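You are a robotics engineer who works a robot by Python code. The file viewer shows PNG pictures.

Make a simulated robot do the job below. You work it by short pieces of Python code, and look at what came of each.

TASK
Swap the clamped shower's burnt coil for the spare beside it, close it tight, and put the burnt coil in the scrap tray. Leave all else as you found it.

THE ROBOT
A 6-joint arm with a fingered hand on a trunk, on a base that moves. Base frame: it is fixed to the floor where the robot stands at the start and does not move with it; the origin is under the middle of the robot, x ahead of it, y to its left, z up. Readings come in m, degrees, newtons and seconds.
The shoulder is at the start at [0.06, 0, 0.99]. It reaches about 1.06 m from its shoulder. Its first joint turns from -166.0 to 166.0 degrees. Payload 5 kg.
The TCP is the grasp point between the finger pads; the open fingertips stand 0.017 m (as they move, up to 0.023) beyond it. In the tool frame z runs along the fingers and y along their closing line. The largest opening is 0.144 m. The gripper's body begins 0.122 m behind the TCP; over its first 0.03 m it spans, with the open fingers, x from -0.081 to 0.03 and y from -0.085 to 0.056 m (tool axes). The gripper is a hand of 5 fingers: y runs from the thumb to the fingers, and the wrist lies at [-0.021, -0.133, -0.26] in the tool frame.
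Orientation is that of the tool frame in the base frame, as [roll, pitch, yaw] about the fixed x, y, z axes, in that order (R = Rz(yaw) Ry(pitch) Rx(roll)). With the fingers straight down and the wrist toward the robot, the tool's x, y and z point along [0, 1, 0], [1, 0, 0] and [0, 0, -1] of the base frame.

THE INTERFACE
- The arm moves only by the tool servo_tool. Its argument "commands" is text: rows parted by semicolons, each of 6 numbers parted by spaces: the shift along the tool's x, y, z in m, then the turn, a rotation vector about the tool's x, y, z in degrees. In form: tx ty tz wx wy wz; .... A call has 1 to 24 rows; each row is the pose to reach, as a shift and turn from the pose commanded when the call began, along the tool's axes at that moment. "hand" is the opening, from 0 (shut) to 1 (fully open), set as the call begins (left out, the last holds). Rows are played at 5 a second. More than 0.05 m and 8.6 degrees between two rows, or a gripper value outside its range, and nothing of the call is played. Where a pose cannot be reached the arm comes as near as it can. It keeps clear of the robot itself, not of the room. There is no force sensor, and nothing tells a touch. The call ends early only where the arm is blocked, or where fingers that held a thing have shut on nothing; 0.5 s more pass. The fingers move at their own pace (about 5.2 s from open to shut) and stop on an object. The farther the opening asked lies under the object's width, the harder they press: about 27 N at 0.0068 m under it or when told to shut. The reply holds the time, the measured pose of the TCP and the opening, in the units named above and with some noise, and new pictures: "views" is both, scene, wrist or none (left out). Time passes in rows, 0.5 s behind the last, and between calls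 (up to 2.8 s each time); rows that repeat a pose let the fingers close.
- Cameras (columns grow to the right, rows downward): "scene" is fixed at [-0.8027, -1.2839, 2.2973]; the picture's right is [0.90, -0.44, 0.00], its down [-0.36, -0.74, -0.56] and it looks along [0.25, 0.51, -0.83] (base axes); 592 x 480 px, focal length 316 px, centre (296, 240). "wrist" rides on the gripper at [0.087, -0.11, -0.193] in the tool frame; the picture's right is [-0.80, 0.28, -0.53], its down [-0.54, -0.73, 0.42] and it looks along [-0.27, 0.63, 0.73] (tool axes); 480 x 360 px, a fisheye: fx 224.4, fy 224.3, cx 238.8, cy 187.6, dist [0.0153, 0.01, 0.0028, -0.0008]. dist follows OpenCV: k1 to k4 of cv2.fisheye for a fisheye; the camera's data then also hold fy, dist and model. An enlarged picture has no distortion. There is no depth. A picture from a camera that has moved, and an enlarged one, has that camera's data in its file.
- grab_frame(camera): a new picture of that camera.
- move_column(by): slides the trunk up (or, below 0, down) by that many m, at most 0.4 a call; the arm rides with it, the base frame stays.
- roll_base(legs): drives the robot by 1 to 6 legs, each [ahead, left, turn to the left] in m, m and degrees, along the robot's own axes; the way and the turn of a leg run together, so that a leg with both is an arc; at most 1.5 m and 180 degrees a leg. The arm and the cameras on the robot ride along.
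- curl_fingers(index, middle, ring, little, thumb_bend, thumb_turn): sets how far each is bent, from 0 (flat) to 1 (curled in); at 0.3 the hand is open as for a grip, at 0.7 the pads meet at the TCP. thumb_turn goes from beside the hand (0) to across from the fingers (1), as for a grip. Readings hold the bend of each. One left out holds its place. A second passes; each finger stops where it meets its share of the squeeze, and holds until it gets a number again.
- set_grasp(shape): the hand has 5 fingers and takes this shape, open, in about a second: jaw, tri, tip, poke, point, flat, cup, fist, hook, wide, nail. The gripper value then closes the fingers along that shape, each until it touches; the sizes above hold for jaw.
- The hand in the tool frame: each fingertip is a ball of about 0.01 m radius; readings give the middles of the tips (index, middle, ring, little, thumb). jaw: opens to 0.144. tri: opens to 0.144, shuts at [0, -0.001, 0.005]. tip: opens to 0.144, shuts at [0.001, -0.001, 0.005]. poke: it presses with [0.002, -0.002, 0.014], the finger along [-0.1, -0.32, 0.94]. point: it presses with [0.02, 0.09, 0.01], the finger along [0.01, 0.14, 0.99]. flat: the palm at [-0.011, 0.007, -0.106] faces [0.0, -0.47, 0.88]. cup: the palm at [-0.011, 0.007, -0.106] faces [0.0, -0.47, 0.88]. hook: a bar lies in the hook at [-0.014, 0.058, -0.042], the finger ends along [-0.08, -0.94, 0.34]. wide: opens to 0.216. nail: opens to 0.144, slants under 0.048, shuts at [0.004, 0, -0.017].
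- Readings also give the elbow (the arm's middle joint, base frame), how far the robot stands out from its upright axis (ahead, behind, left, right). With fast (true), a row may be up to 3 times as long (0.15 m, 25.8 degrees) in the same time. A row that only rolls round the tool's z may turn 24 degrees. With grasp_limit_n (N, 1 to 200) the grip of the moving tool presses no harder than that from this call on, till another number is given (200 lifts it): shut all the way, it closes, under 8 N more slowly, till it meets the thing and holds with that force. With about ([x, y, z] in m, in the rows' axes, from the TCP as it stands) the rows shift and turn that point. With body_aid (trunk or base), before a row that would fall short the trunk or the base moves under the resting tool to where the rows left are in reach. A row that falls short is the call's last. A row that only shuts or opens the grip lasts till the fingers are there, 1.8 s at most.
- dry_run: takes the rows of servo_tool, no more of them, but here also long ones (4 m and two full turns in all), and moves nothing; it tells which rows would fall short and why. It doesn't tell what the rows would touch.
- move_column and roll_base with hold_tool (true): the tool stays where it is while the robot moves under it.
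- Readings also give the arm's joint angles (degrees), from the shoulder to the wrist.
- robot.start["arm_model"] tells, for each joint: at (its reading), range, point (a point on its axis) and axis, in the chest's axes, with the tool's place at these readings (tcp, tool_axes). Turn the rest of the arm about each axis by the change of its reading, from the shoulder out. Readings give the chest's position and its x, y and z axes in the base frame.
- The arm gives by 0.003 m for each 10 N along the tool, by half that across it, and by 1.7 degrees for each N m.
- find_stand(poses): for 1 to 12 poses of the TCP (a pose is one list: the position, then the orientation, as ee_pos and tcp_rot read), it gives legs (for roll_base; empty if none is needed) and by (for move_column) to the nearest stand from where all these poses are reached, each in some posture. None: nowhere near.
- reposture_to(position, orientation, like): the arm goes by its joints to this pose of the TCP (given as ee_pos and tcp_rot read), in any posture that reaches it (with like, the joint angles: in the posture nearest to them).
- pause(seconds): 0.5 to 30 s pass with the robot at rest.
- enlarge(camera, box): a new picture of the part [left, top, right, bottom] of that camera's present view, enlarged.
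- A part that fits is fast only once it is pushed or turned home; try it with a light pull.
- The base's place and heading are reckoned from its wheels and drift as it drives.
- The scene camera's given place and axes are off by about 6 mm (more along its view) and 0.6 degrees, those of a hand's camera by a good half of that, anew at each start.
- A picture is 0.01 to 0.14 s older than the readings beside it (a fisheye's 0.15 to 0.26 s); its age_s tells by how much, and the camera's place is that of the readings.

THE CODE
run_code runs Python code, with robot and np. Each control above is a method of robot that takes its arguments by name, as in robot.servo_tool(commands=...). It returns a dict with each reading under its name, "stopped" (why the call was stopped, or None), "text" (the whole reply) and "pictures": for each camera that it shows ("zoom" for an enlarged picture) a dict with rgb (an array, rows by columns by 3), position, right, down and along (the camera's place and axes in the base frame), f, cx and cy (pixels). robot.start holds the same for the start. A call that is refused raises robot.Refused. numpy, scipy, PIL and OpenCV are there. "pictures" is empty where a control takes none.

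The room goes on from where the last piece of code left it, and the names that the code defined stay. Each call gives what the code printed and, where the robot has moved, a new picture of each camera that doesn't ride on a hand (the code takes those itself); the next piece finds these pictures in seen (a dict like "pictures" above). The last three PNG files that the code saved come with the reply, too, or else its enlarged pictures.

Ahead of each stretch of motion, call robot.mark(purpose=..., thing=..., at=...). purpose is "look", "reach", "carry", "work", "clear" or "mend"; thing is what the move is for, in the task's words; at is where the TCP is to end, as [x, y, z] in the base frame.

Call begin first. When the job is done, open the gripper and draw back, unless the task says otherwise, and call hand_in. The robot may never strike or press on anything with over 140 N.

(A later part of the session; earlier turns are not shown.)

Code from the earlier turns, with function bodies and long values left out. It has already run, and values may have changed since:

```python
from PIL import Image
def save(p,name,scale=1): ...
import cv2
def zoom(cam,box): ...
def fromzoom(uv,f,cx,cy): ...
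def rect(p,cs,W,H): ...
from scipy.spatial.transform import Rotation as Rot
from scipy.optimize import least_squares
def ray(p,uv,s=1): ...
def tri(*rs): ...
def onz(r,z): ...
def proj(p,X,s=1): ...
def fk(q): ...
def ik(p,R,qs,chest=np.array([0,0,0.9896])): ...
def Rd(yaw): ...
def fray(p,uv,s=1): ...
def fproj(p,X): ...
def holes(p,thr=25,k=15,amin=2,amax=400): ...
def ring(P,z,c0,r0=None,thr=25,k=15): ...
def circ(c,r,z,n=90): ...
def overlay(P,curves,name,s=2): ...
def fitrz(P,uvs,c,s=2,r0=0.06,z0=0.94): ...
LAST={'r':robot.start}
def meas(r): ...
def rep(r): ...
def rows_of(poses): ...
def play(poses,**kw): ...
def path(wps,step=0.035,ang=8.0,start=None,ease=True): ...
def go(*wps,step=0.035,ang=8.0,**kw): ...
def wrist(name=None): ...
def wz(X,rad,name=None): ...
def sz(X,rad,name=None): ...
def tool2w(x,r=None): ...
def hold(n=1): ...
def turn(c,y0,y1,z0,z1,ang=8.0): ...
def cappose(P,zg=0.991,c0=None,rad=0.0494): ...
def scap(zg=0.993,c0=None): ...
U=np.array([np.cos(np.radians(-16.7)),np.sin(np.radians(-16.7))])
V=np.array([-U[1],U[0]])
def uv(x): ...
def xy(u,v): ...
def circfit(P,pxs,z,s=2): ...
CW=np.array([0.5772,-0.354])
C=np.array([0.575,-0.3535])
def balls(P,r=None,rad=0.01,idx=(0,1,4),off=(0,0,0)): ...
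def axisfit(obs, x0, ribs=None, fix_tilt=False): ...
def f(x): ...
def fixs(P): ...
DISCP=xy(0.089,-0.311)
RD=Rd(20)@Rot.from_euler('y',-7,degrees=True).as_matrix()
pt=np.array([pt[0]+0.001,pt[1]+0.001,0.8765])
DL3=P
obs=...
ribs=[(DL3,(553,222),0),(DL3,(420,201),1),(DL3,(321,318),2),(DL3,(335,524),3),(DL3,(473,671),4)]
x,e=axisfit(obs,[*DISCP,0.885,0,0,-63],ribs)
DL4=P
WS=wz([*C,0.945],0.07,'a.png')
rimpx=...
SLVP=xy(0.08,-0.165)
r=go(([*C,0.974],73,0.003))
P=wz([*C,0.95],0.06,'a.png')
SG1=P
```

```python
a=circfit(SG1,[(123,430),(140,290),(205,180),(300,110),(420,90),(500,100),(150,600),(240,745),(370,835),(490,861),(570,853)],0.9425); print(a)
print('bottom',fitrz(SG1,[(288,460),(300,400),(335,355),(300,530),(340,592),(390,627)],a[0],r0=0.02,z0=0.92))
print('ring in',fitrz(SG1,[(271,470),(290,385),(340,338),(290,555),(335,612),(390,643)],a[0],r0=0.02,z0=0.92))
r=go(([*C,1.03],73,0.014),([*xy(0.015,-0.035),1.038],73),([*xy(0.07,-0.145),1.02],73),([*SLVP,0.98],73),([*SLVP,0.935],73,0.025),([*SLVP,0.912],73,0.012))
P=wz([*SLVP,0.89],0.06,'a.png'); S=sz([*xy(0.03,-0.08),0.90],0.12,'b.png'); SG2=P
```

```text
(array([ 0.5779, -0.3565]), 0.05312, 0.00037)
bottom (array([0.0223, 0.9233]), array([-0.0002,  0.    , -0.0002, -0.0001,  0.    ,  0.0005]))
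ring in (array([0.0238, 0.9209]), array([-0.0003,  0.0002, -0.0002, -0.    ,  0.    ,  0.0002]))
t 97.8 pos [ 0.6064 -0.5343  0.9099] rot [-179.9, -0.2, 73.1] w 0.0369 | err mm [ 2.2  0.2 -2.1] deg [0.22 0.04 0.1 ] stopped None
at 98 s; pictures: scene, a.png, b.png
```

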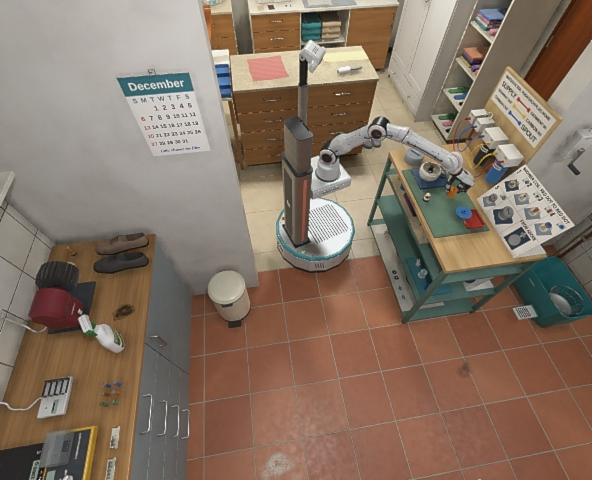

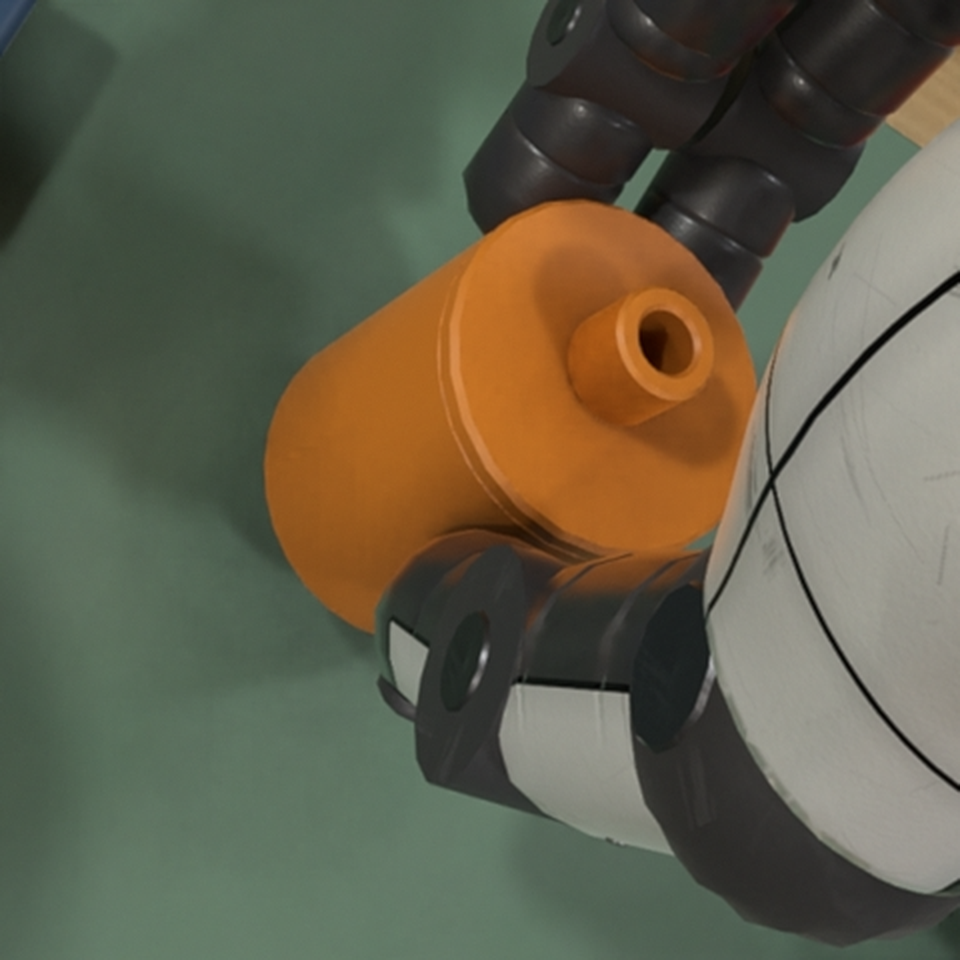

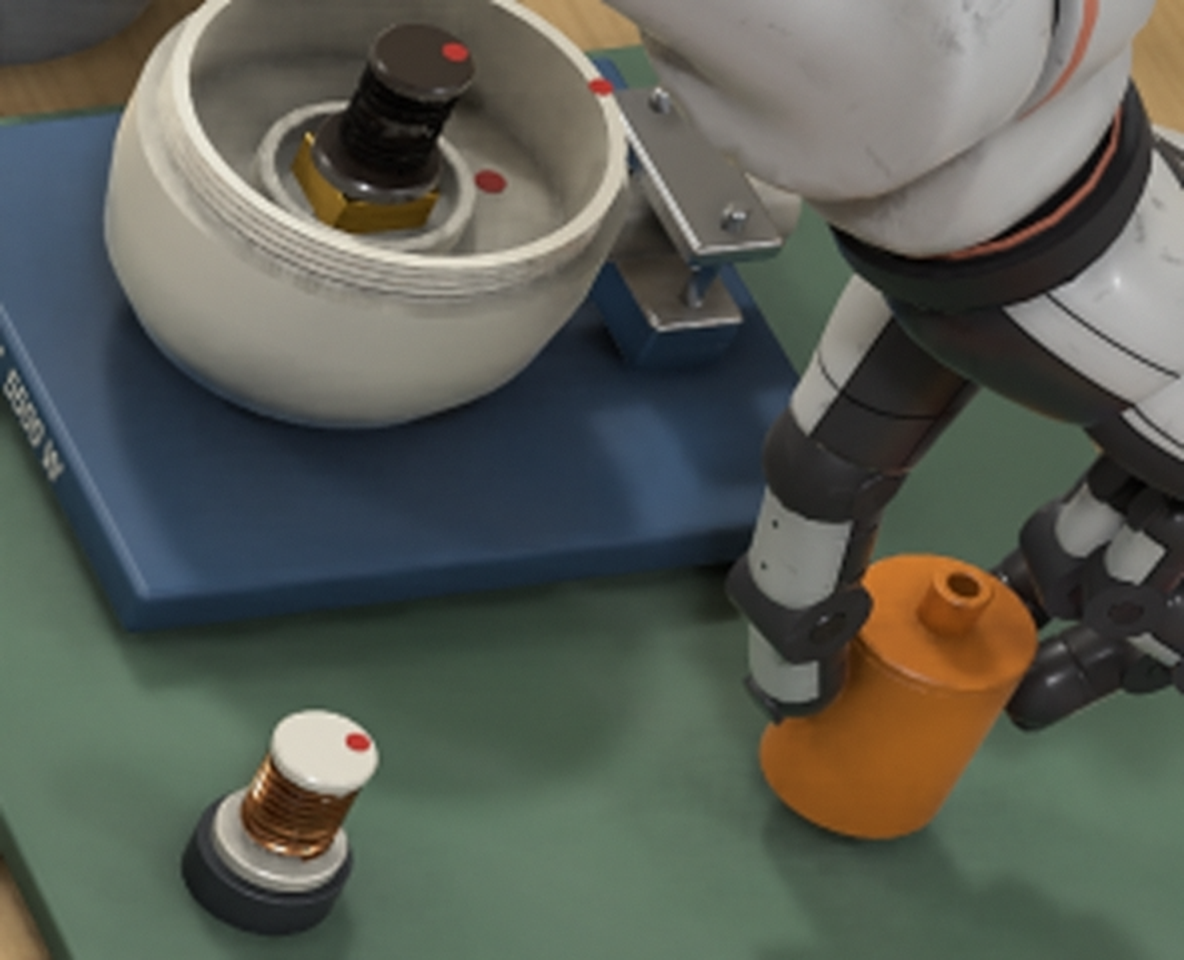

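```python
SREF=sz([*C,0.94],0.05,'c.png')
r=go(([*SLVP,0.904],73,0.003))
robot.mark(purpose='clear',thing='orange sleeve',at=[*SLVP,0.96])
r=play(hold(1),hand=0.42)
SG3=wz([*SLVP,0.89],0.06); SG3r=r
robot.mark(purpose='reach',thing='burnt coil',at=[*C,0.955])
r=go(([*SLVP,0.955],73,0.025),([*xy(0.07,-0.145),0.99],73),([*xy(0.015,-0.035),1.005],73),([*C,1.0],73,0.025))
WC=wz([*C,0.935],0.06,'a.png'); WCr=r; WC2=wz([*C,0.94],0.03); S=sz([*xy(0.03,-0.08),0.90],0.12,'b.png')
```

```text
t 98.9 pos [ 0.6055 -0.5332  0.9032] rot [-179.9, -0.2, 73.1] w 0.0369 | err mm [ 1.3  1.3 -0.8] deg [0.22 0.04 0.1 ] stopped None
t 100.6 pos [ 0.6055 -0.5332  0.9033] rot [-179.9, -0.2, 73.1] w 0.0607 | err mm [ 1.3  1.3 -0.7] deg [0.22 0.04 0.1 ] stopped None
t 103.3 pos [ 0.5739 -0.3532  0.9996] rot [179.9, 0.0, 73.0] w 0.0607 | err mm [-1.1  0.3 -0.4] deg [-0.03 -0.1  -0.  ] stopped None
at 103 s; pictures: scene, c.png, a.png, b.png
```

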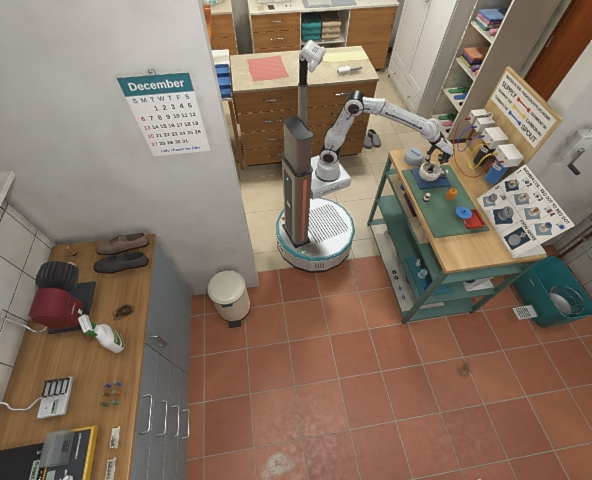

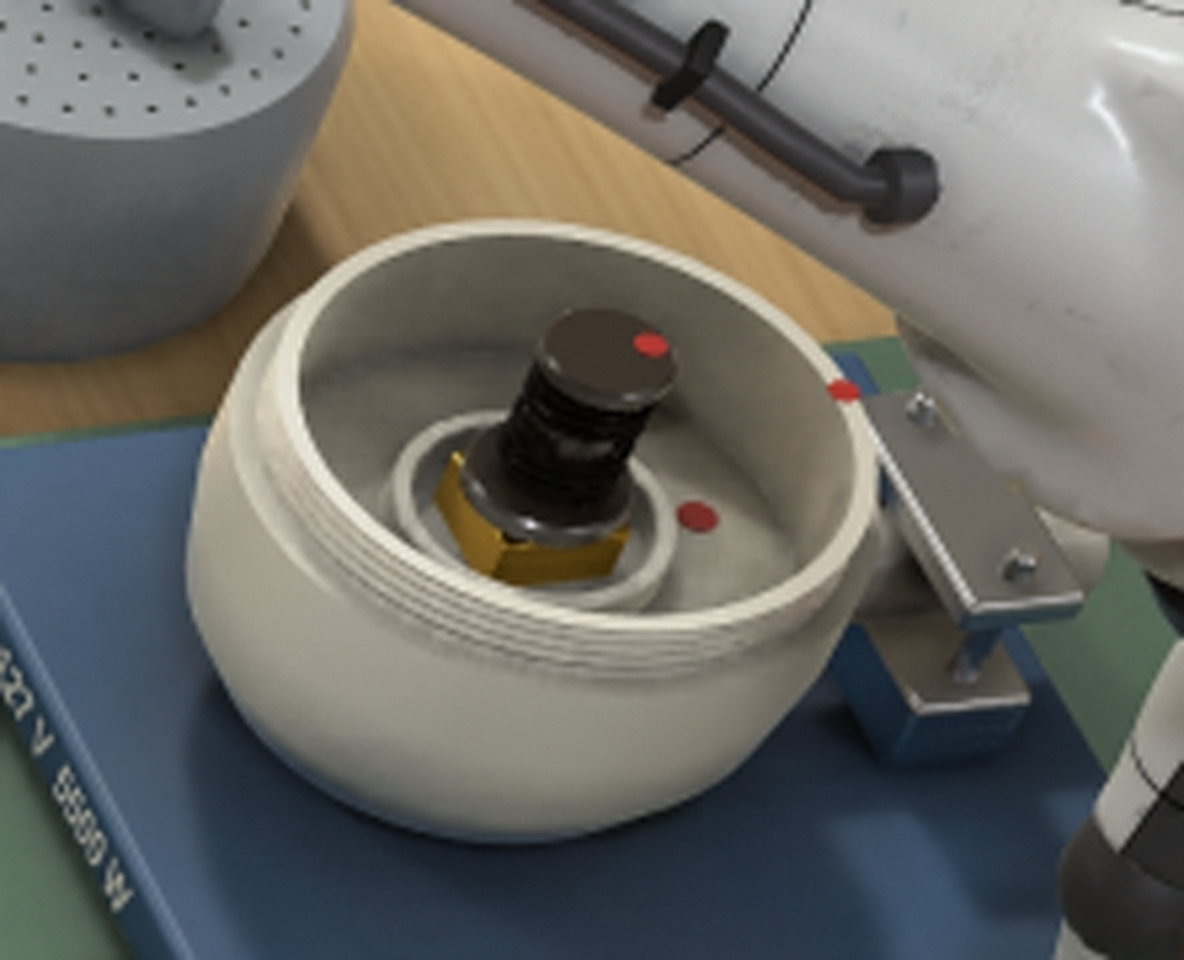

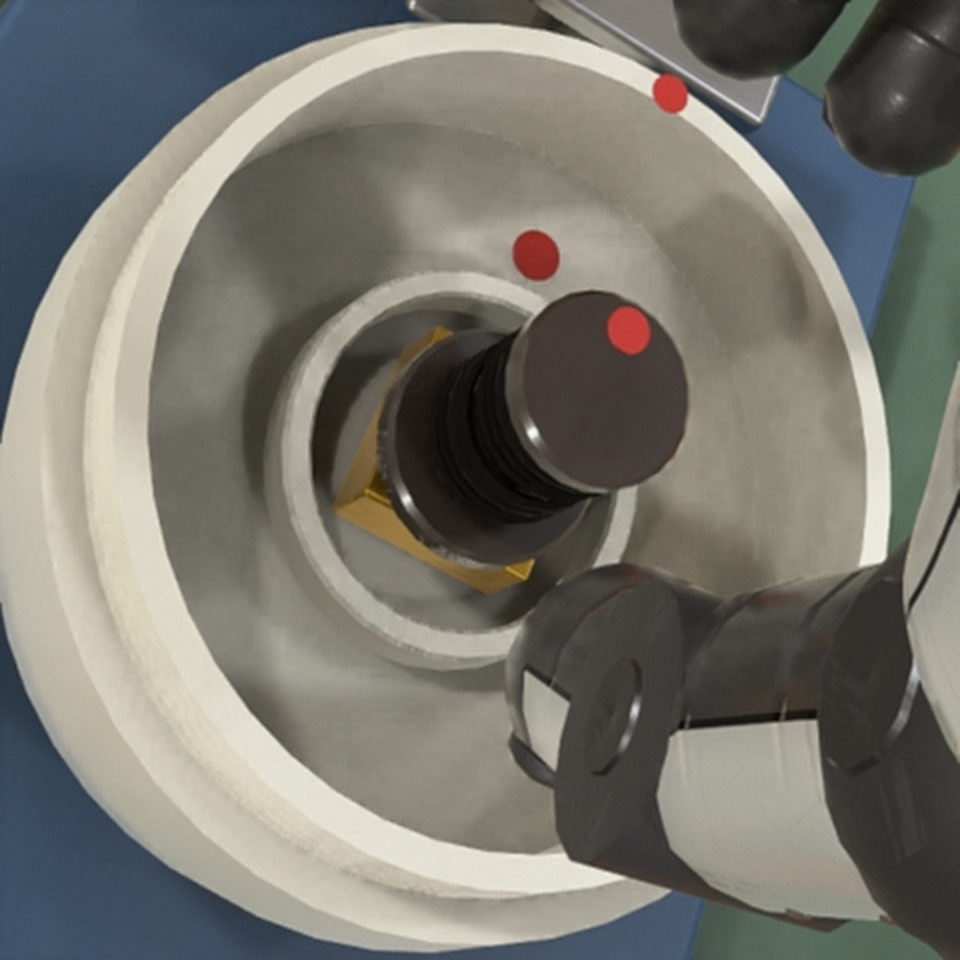

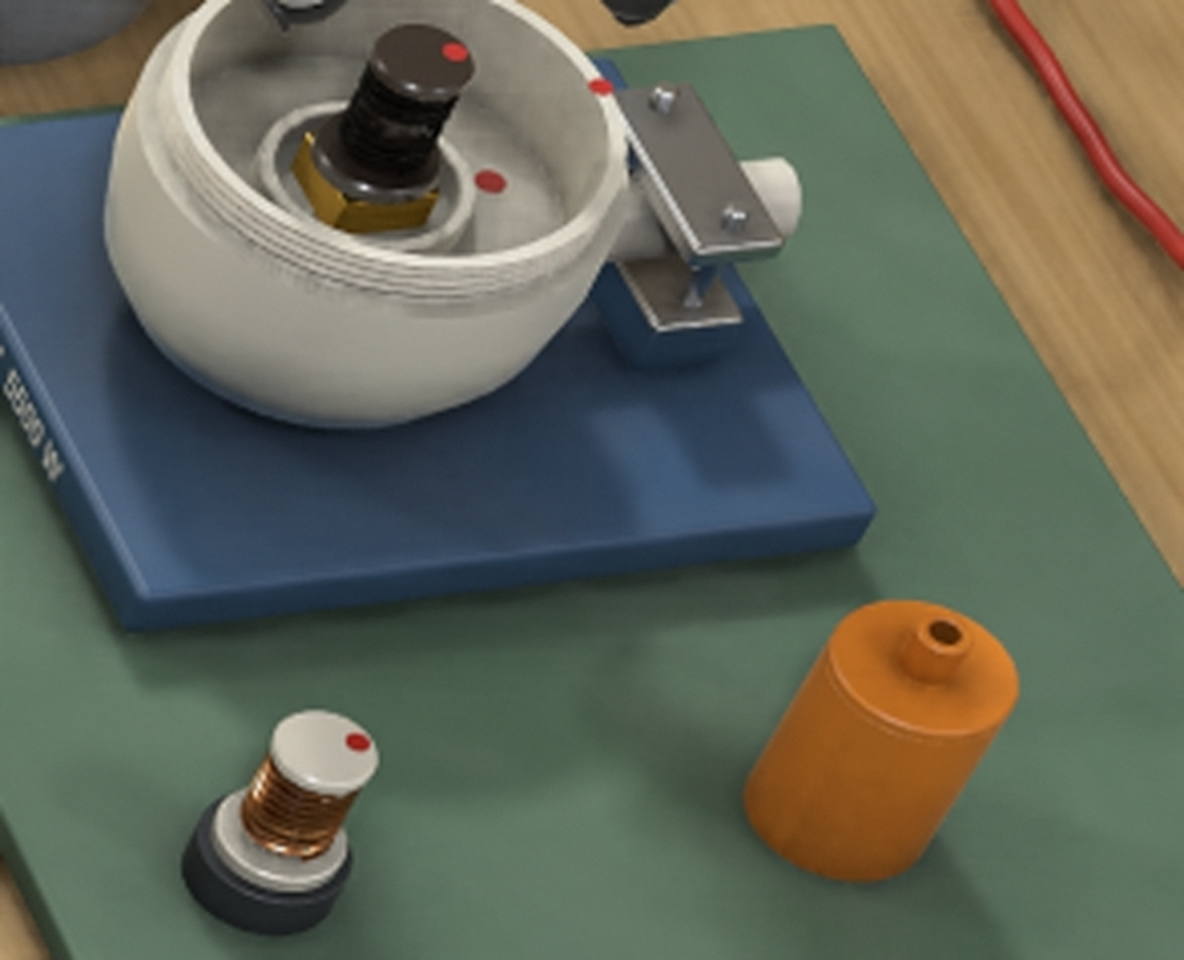

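```python
from scipy.ndimage import map_coordinates, gaussian_filter
def frame(x): return np.array(x[:3]),Rot.from_rotvec(np.radians([x[3],x[4],0])).as_matrix()@Rot.from_euler('z',x[5],degrees=True).as_matrix()
def cpts(x,rad,h,a):
    t,Rm=frame(x); a=np.radians(a); return np.c_[rad*np.cos(a),rad*np.sin(a),np.full(len(a),h)]@Rm.T+t
def edges(P,x,rad,h,a,pol=0,k=4,minr=3):
    im=gaussian_filter(np.asarray(P['rgb']).astype(float),(0.7,0.7,0)); a=np.array(a,float)
    u=proj(P,cpts(x,rad,h,a)); tt=proj(P,cpts(x,rad,h,a+0.5))-u; n=np.c_[tt[:,1],-tt[:,0]]; n/=np.linalg.norm(n,axis=1)[:,None]
    uo=proj(P,cpts(x,rad*1.05,h,a))-u; n*=np.sign((n*uo).sum(1))[:,None]
    s=np.arange(-k,k+0.01,0.25); out=[]
    for ui,ni in zip(u,n):
        q=ui+s[:,None]*ni
        if q.min()<1 or q[:,0].max()>im.shape[1]-2 or q[:,1].max()>im.shape[0]-2: continue
        v=np.stack([map_coordinates(im[...,c],[q[:,1]+.5*ni[1],q[:,0]+.5*ni[0]],order=1)-map_coordinates(im[...,c],[q[:,1]-.5*ni[1],q[:,0]-.5*ni[0]],order=1) for c in range(3)],1)
        g=np.linalg.norm(v,axis=1)/1.73 if np.isscalar(pol) and pol==0 else (v.mean(1)*pol if np.isscalar(pol) else v@np.array(pol))
        j=g.argmax()
        if 1<j<len(s)-2 and g[j]>minr:
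            lo,hi=max(0,j-4),min(len(s),j+5); w=np.clip(g[lo:hi]-0.7*g[j],0,None); out.append(ui+ni*(w@s[lo:hi])/w.sum())
    return np.array(out).reshape(-1,2)
def dot(P,u0,R=20):
    im=np.asarray(P['rgb']).astype(float); red=im[...,0]-(im[...,1]+im[...,2])/2-1.0*abs(im[...,1]-im[...,2])
    yy,xx=np.mgrid[:im.shape[0],:im.shape[1]]; m=np.hypot(xx-u0[0],yy-u0[1])<R
    top=np.percentile(red[np.hypot(xx-u0[0],yy-u0[1])<R/2],90); w=np.clip((red-0.35*top)/(0.3*top),0,1)*m
    return np.array([(w*xx).sum(),(w*yy).sum()])/w.sum()
def cres(P,x,rad,h,px):
    if len(px)==0: return np.zeros(0)
    t,Rm=frame(x); n=Rm[:,2]; c=t+n*h
    d=P['along']+np.outer((px[:,0]-P['cx'])/P['f'],P['right'])+np.outer((px[:,1]-P['cy'])/P['f'],P['down'])
    X=P['position']+d*(((c-P['position'])@n)/(d@n))[:,None]; return (np.linalg.norm(X-c,axis=1)-rad)*1000
def pres(P,x,loc,px):
    t,Rm=frame(x); X=t+Rm@np.array(loc); return (proj(P,X)-px)*((X-P['position'])@P['along'])/P['f']*1000
def marks(P,lst,name,curves=()):
    im=cv2.resize(np.asarray(P['rgb']).astype(np.uint8),None,fx=2,fy=2,interpolation=cv2.INTER_CUBIC)
    for X in curves:
        for u in np.atleast_2d(proj(P,X,2)): cv2.circle(im,(int(round(u[0])),int(round(u[1]))),1,(255,0,255),-1)
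    for e in lst:
        for u in np.atleast_2d(e): cv2.circle(im,(int(round(u[0]*2+.5)),int(round(u[1]*2+.5))),1,(0,255,255),-1)
    Image.fromarray(im).save(name)
a=circfit(WC,[(148,420),(175,275),(245,158),(340,82),(480,50),(600,80),(740,190),(835,350),(866,500),(170,550),(260,725),(380,825),(510,854)],0.943); print(a)
xb=np.array([*a[0],0.943,0,0,-16.7])
e1=edges(WC,xb,a[1],0,np.arange(0,360,3),1,minr=8)
o=least_squares(lambda y:cres(WC,[y[0],y[1],0.943,y[2],y[3],0],y[4],0,e1),[*a[0],0,0,0.052],x_scale=[.001,.001,1,1,.001],loss='cauchy',f_scale=0.1); print(o.x,np.median(abs(o.fun)),len(e1))
cc=o.x[:2]
print('ring in',fitrz(WC,[(310,440),(330,372),(380,322),(450,305),(500,312),(330,530),(385,605),(465,633),(605,530)],cc,r0=0.02,z0=0.92))
print('coil top',fitrz(WC,[(523,380),(545,315),(597,291),(660,322),(688,395),(665,465),(612,487),(555,455)],cc,r0=0.012,z0=0.958))
ds=[dot(WC,np.array(u)/2) for u in [(670,93),(536,255),(629,330)]]
for d,z in zip(ds,[0.9433,0.913,0.958]):
    X=onz(ray(WC,d),z)[:2]-cc; print(np.linalg.norm(X),np.degrees(np.arctan2(X[1],X[0])))
for px,z in [((440,326),0.923),((364,492),0.923),((527,579),0.923),((334,511),0.912),((488,594),0.912)]:
    d=onz(ray(WC,px,2),z)[:2]-cc; print(d@U,d@V)
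marks(WC,[e1]+ds,'a.png'); save(WC2,'b.png',2)
```

```text
(array([ 0.5756, -0.3535]), 0.0518, 0.00077)
[ 0.5761 -0.3542  0.325   0.0937  0.0524] 0.023132179897342176 88
ring in (array([0.0229, 0.919 ]), array([ 0.0001,  0.0002, -0.0001, -0.0007, -0.0005, -0.0006,  0.0002,  0.0005,  0.0009]))
coil top (array([0.012 , 0.9617]), array([-0.0003, -0.0002,  0.0001, -0.0001, -0.0003,  0.0004,  0.0006, -0.0002]))
0.05443214129595425 -16.464515506956513
0.036258964961164285 -16.272248647346203
0.010087762493923914 -24.86792186441377
0.01367923808966258 0.012377256395074329
-0.012360501002952714 0.012632156334719986
-0.012249564370434967 -0.01370561375266323
-0.012619827157963687 0.012404747560378083
-0.01271430692169499 -0.013116655401818758
at 103 s; pictures: a.png, b.png
```

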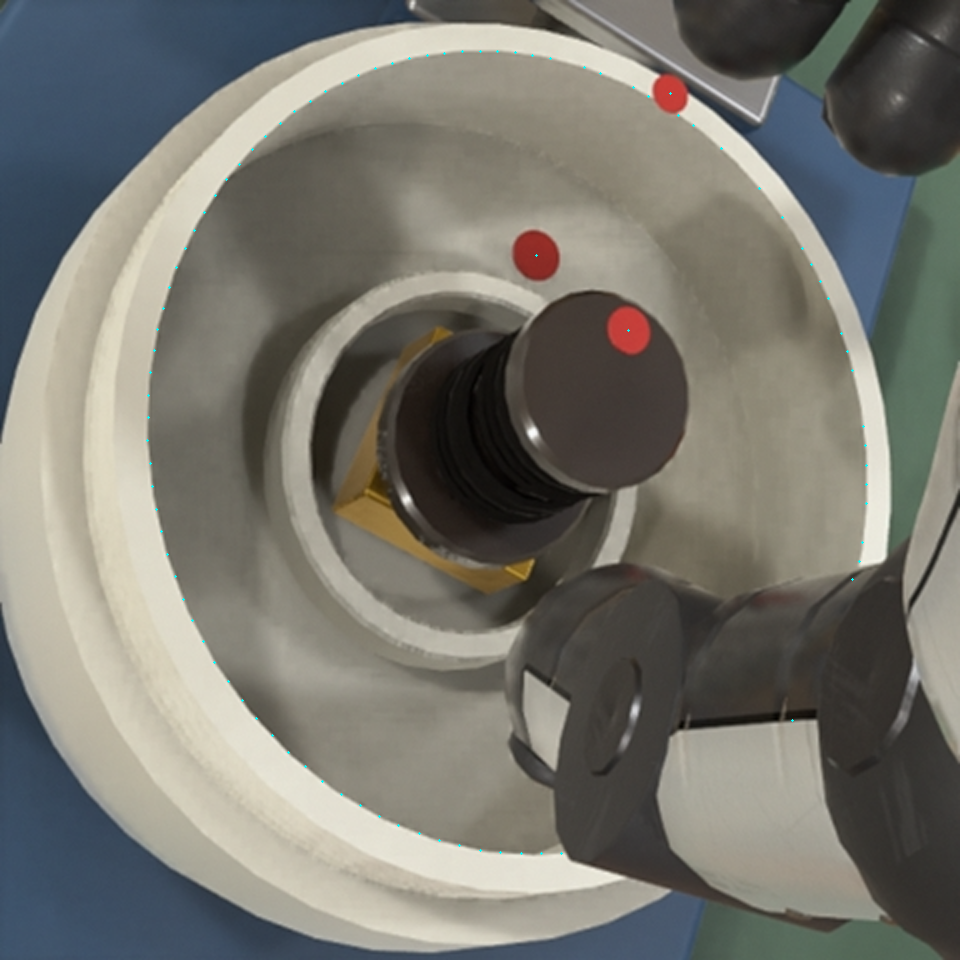

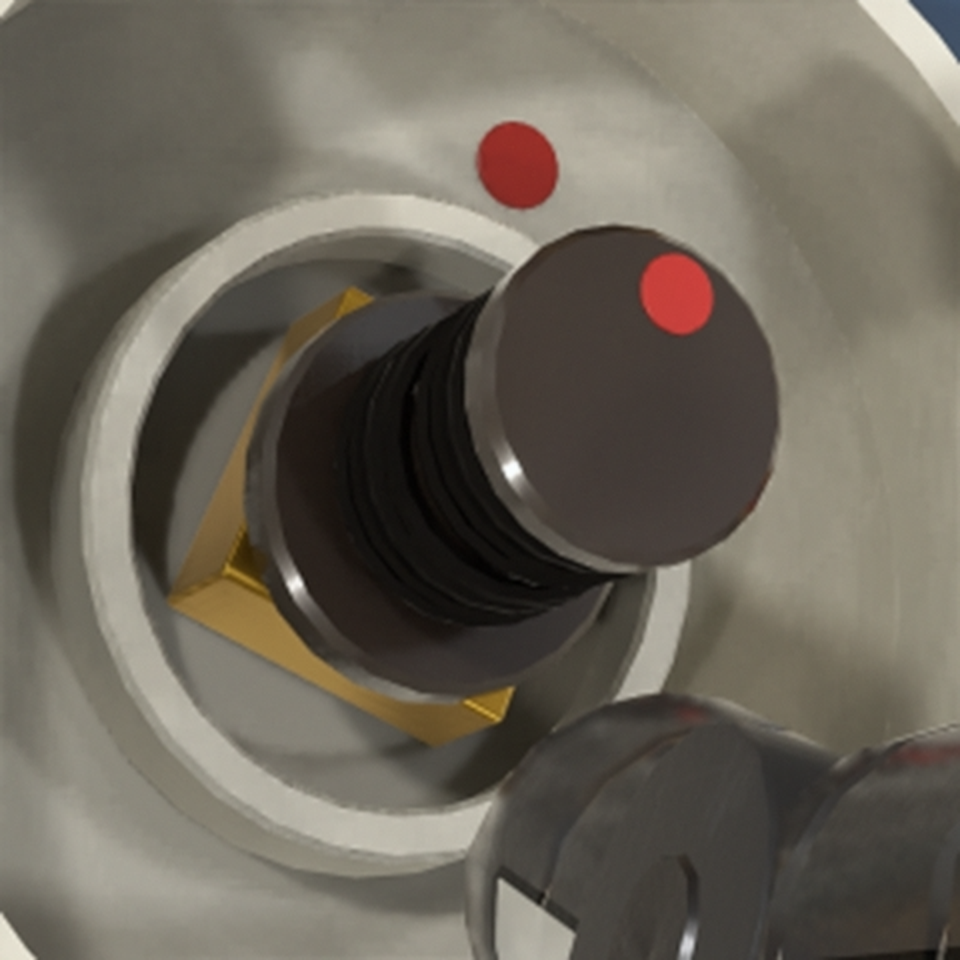

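```python
r=go(([*C,0.956],73),step=0.009,hand=0.24)
WC3=wz([*C,0.94],0.058); WC3b=wz([*C,0.942],0.03)
r=play(hold(1),hand=0.0,grasp_limit_n=22)
print(r['fingertips'],r['bend'])
WC4=wz([*C,0.94],0.058,'a.png'); WC4b=wz([*C,0.942],0.03); WC4r=r; S=sz([*C,0.95],0.06,'b.png')
```

```text
t 104.8 pos [ 0.5735 -0.3545  0.9548] rot [-179.9, -0.2, 73.1] w 0.0331 | err mm [-1.5 -1.  -1.2] deg [0.22 0.04 0.1 ] stopped None
t 106.5 pos [ 0.5731 -0.3543  0.9548] rot [-179.9, -0.2, 73.1] w 0.0141 | err mm [-1.9 -0.8 -1.2] deg [0.22 0.04 0.1 ] stopped None
[[0.0123, 0.0153, 0.0054], [-0.0129, 0.0164, 0.0043], [-0.0353, -0.0096, -0.0859], [-0.0513, -0.0103, -0.0935], [0.0001, -0.0196, 0.0042]] [0.67, 0.67, 0.98, 0.99, 0.65, 1.0]
at 106 s; pictures: scene, a.png, b.png
```

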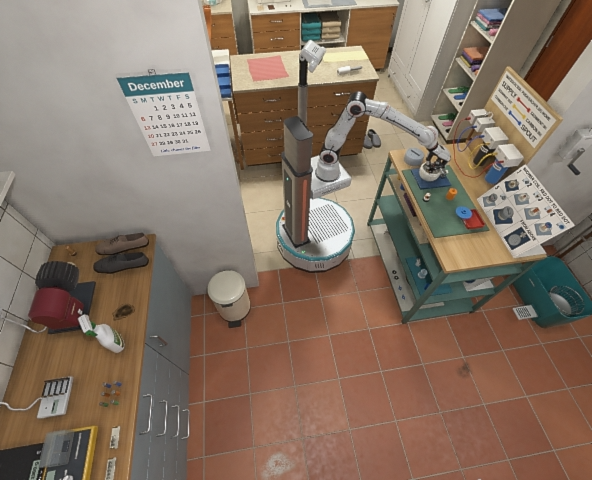

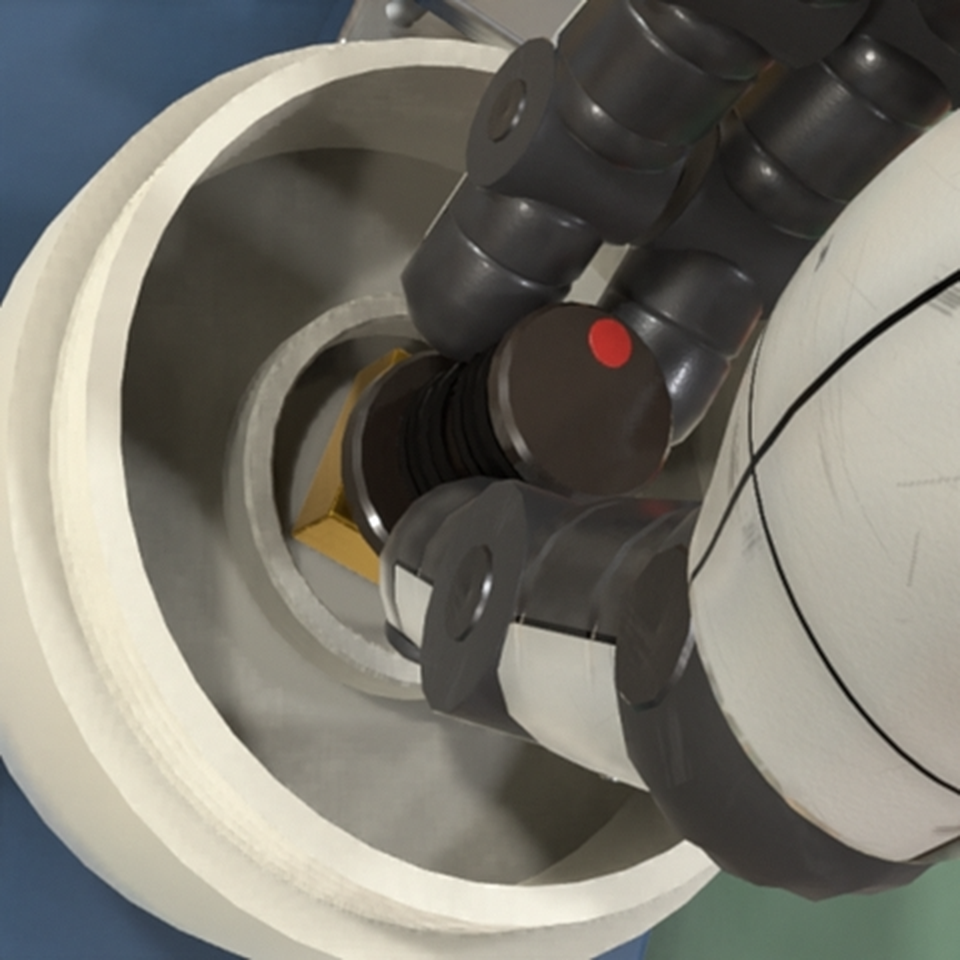

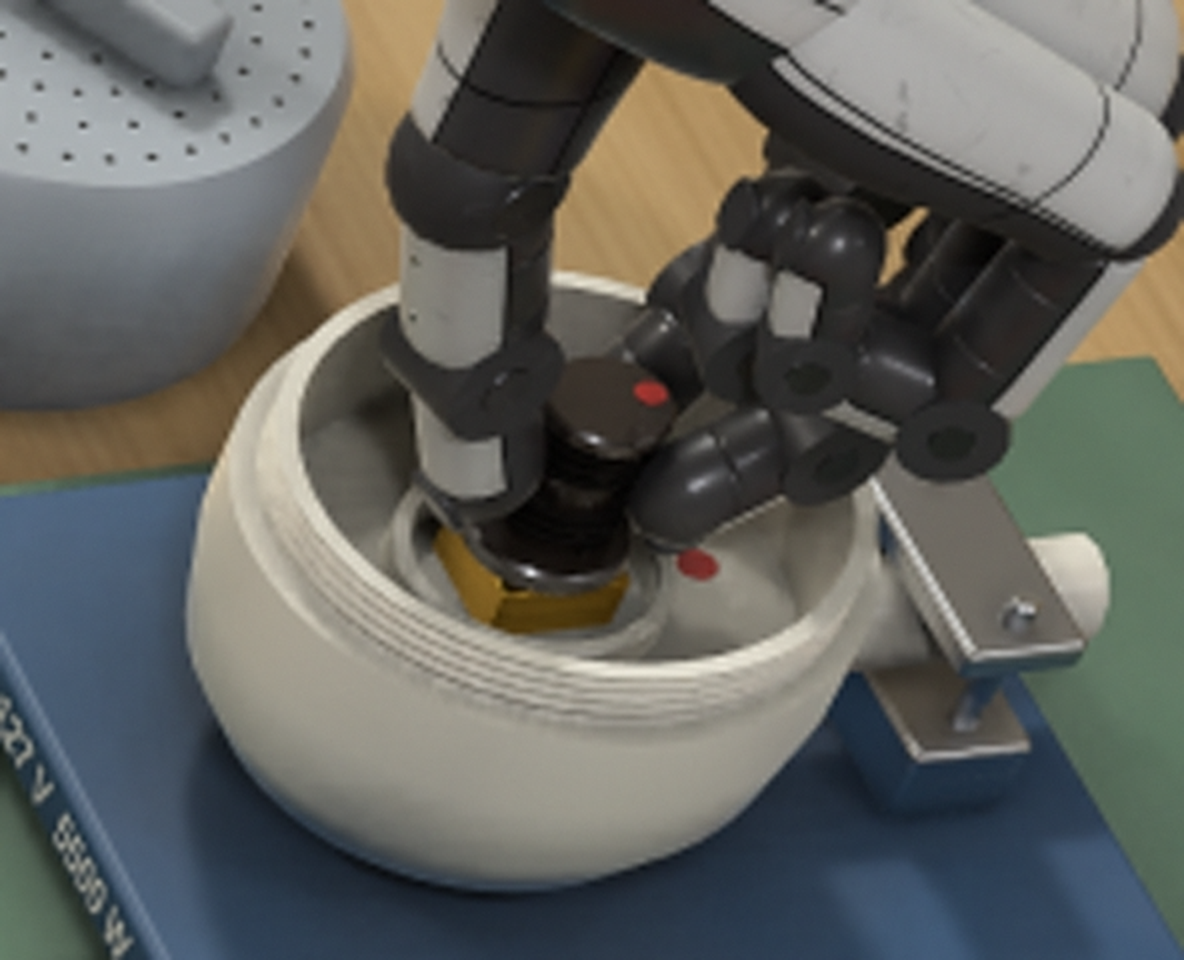

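```python
robot.mark(purpose='work',thing='burnt coil',at=[*C,0.972])
r=go(([*C,0.972],73),step=0.002)
print(r['fingertips'],r['bend'])
WC5=wz([*C,0.945],0.058,'a.png'); WC5b=wz([*C,0.95],0.03); WC5r=r; S5=sz([*C,0.95],0.06,'b.png')
```

```text
t 108.4 pos [ 0.575  -0.3547  0.9725] rot [180.0, -0.2, 72.9] w 0.0129 | err mm [ 0.  -1.2  0.5] deg [ 0.19 -0.06 -0.1 ] stopped None
[[0.0127, 0.0154, 0.0052], [-0.0129, 0.0164, 0.0043], [-0.0359, -0.0062, -0.093], [-0.0519, -0.0076, -0.1006], [-0.0001, -0.0185, 0.0042]] [0.67, 0.67, 1.0, 1.0, 0.66, 1.0]
at 108 s; pictures: scene, a.png, b.png
```

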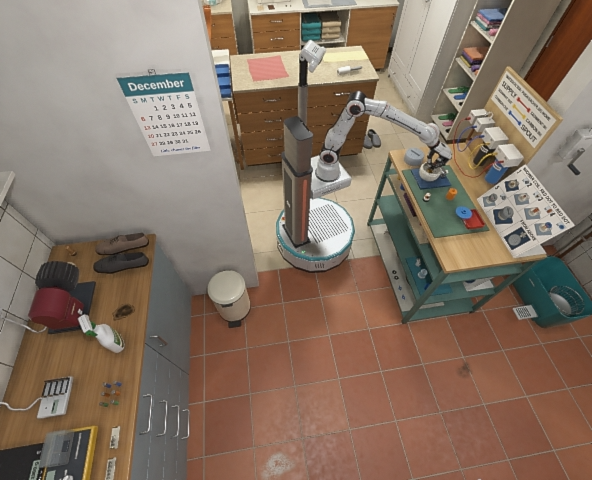

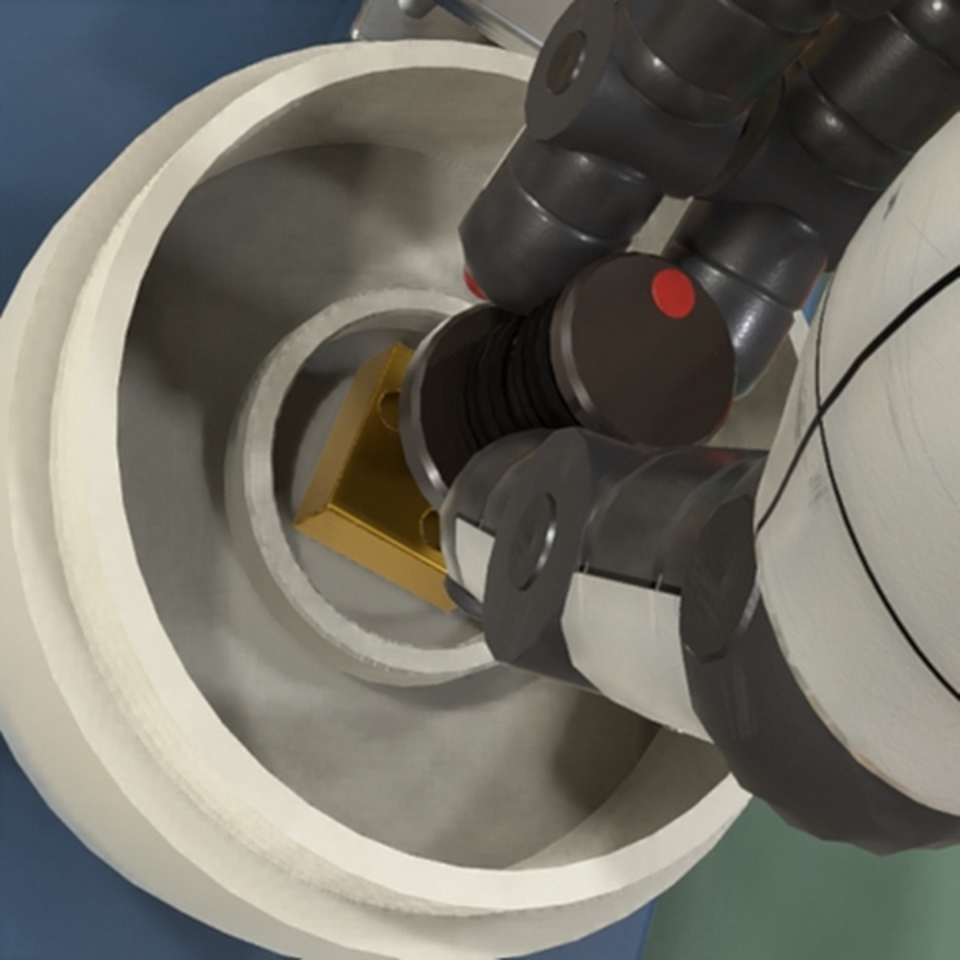

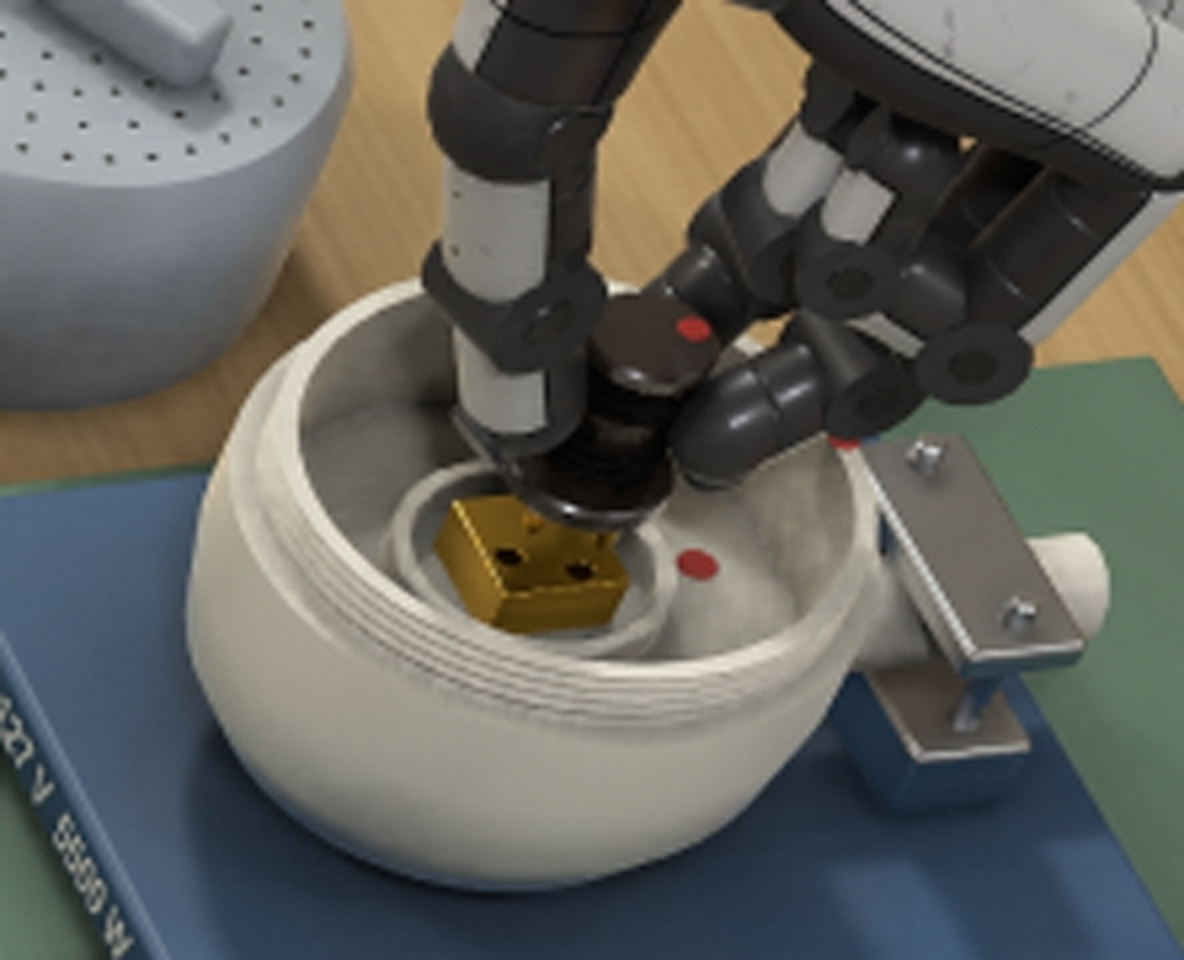

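```python
q=np.array(LAST['r']['joint angles'])
for u_,v_ in [(0.14,-0.375),(0.145,-0.365)]:
  for yaw in [73,55,40,20]:
    qq,e=ik(np.array([*xy(u_,v_),0.898]),Rd(yaw),q); qq2,e2=ik(np.array([*xy(u_,v_),0.95]),Rd(yaw),q); print(u_,v_,yaw,qq.round(0),round(e,4),qq2.round(0),round(e2,4))
for px in [(820,160),(865,250),(300,100),(345,210),(740,388),(800,355)]: print(uv(onz(ray(DL4,px,2),0.879)))
```

```text
0.14 -0.375 73 [ 61.  73.   0.  12.   7.  71. -68.] 0.0641 [ 61.  69.   0.  12.   6.  74. -67.] 0.0723
0.14 -0.375 55 [ 59.  72.   0.  12.  -2.  66. -45.] 0.044 [ 59.  69.   0.  12.  -3.  69. -45.] 0.0526
0.14 -0.375 40 [ 57.  72.   0.  12. -13.  64. -25.] 0.0339 [ 57.  69.   0.  12. -14.  67. -25.] 0.0426
0.14 -0.375 20 [ 53.  72.   0.  12. -30.  67.   2.] 0.0316 [ 53.  69.   0.  12. -31.  69.   0.] 0.0403
0.145 -0.365 73 [ 60.  73.   0.  12.   7.  71. -67.] 0.0617 [ 60.  69.   0.  12.   6.  74. -67.] 0.07
0.145 -0.365 55 [ 58.  72.   0.  12.  -2.  66. -44.] 0.0419 [ 58.  69.   0.  12.  -4.  69. -44.] 0.0505
0.145 -0.365 40 [ 56.  72.   0.  12. -14.  65. -24.] 0.0321 [ 56.  69.   0.  12. -15.  67. -25.] 0.0408
0.145 -0.365 20 [ 52.  72.   0.  12. -31.  67.   2.] 0.0302 [ 52.  69.   0.  12. -31.  70.   1.] 0.039
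[ 0.1089 -0.4175]
[ 0.0865 -0.4187]
[ 0.1562 -0.2992]
[ 0.1357 -0.2989]
[ 0.0749 -0.3663]
[ 0.0742 -0.3857]
at 108 s; pictures: none, as the robot has not moved
```

```python
for yaw in [50,60]:
  for lean in [15,20,25]:
    Rl=Rot.from_rotvec(-np.radians(lean)*np.array([*V,0])).as_matrix()@Rd(yaw)
    tip=np.array([*xy(0.147,-0.387),0.8615]); p=tip-Rl@np.array([0,0,0.041])
    qq,e=ik(p,Rl,q); qq2,e2=ik(p+[0,0,0.04],Rl,q)
    tips=p+np.array(LAST['r']['fingertips'])@Rl.T
    print(yaw,lean,p,qq.round(0),round(e,4),qq2.round(0),round(e2,4)); print([np.r_[uv(t),t[2]] for t in tips[[0,1,4]]])
```

```text
50 15 [ 0.5944 -0.7634  0.9011] [ 62.  74.   0.  12.  13.  57. -45.] 0.0061 [ 62.  71.   0.  12.  11.  59. -44.] 0.0117
[array([ 0.1562, -0.3814,  0.901 ]), array([ 0.1471, -0.4053,  0.8995]), array([ 0.121 , -0.3798,  0.8926])]
50 20 [ 0.5912 -0.7624  0.9   ] [ 63.  66.   0.  30.  28.  46. -53.] 0.0 [ 63.  67.   0.  22.  22.  53. -49.] 0.0
[array([ 0.1528, -0.3814,  0.9017]), array([ 0.1438, -0.4053,  0.8994]), array([ 0.1184, -0.3798,  0.8903])]
50 25 [ 0.588  -0.7614  0.8987] [ 64.  61.   0.  42.  45.  40. -66.] 0.0 [ 64.  60.   0.  38.  39.  43. -61.] 0.0
[array([ 0.1492, -0.3814,  0.902 ]), array([ 0.1405, -0.4053,  0.899 ]), array([ 0.116 , -0.3798,  0.8877])]
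60 15 [ 0.5944 -0.7634  0.9011] [ 63.  75.   0.  12.  19.  61. -60.] 0.0163 [ 63.  72.   0.  12.  18.  62. -58.] 0.0217
[array([ 0.155 , -0.3782,  0.9007]), array([ 0.1501, -0.4033,  0.9003]), array([ 0.1201, -0.3828,  0.8924])]
60 20 [ 0.5912 -0.7624  0.9   ] [ 65.  76.   0.  12.  26.  59. -63.] 0.0035 [ 65.  73.   0.  12.  24.  61. -62.] 0.0084
[array([ 0.1516, -0.3782,  0.9013]), array([ 0.1467, -0.4033,  0.9004]), array([ 0.1175, -0.3828,  0.8899])]
60 25 [ 0.588  -0.7614  0.8987] [ 66.  67.   0.  31.  43.  50. -76.] 0.0 [ 66.  67.   0.  25.  37.  54. -71.] 0.0
[array([ 0.1481, -0.3782,  0.9015]), array([ 0.1433, -0.4033,  0.9003]), array([ 0.1151, -0.3828,  0.8872])]
at 108 s; pictures: none, as the robot has not moved
```

```python
Rl=Rot.from_rotvec(-np.radians(22)*np.array([*V,0])).as_matrix()@Rd(50)
tip=np.array([*xy(0.147,-0.389),0.861]); pl=tip-Rl@np.array([0,0,0.041])
Rh=Rot.from_rotvec(-np.radians(19)*np.array([*V,0])).as_matrix()@Rd(52)
robot.mark(purpose='carry',thing='burnt coil',at=list(pl))
r=go(([*C,1.0],73,0.015),([*xy(0.012,-0.03),1.008],72),([*xy(0.11,-0.33),0.975],Rh,0.04),(pl+[0,0.008,0.045],Rl),(pl+[0,0,0.012],Rl,0.02),(pl,Rl,0.006))
P=wz(pl,0.08); save(P,'c.png')
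robot.mark(purpose='clear',thing='burnt coil',at=list(pl+[0,0,0.045]))
r=play(hold(1),hand=0.24)
P=wz(pl,0.08,'a.png'); S=sz(pl,0.09,'b.png')
```

```text
t 112.8 pos [ 0.5905 -0.7646  0.8985] rot [159.8, -8.3, 51.5] w 0.0139 | err mm [ 1.2 -0.7 -0.5] deg [-0.08  0.26 -0.01] stopped None
t 114.3 pos [ 0.5906 -0.7646  0.8986] rot [159.8, -8.3, 51.5] w 0.035 | err mm [ 1.3 -0.7 -0.4] deg [-0.08  0.26 -0.01] stopped None
at 114 s; pictures: scene, c.png, a.png, b.png
```

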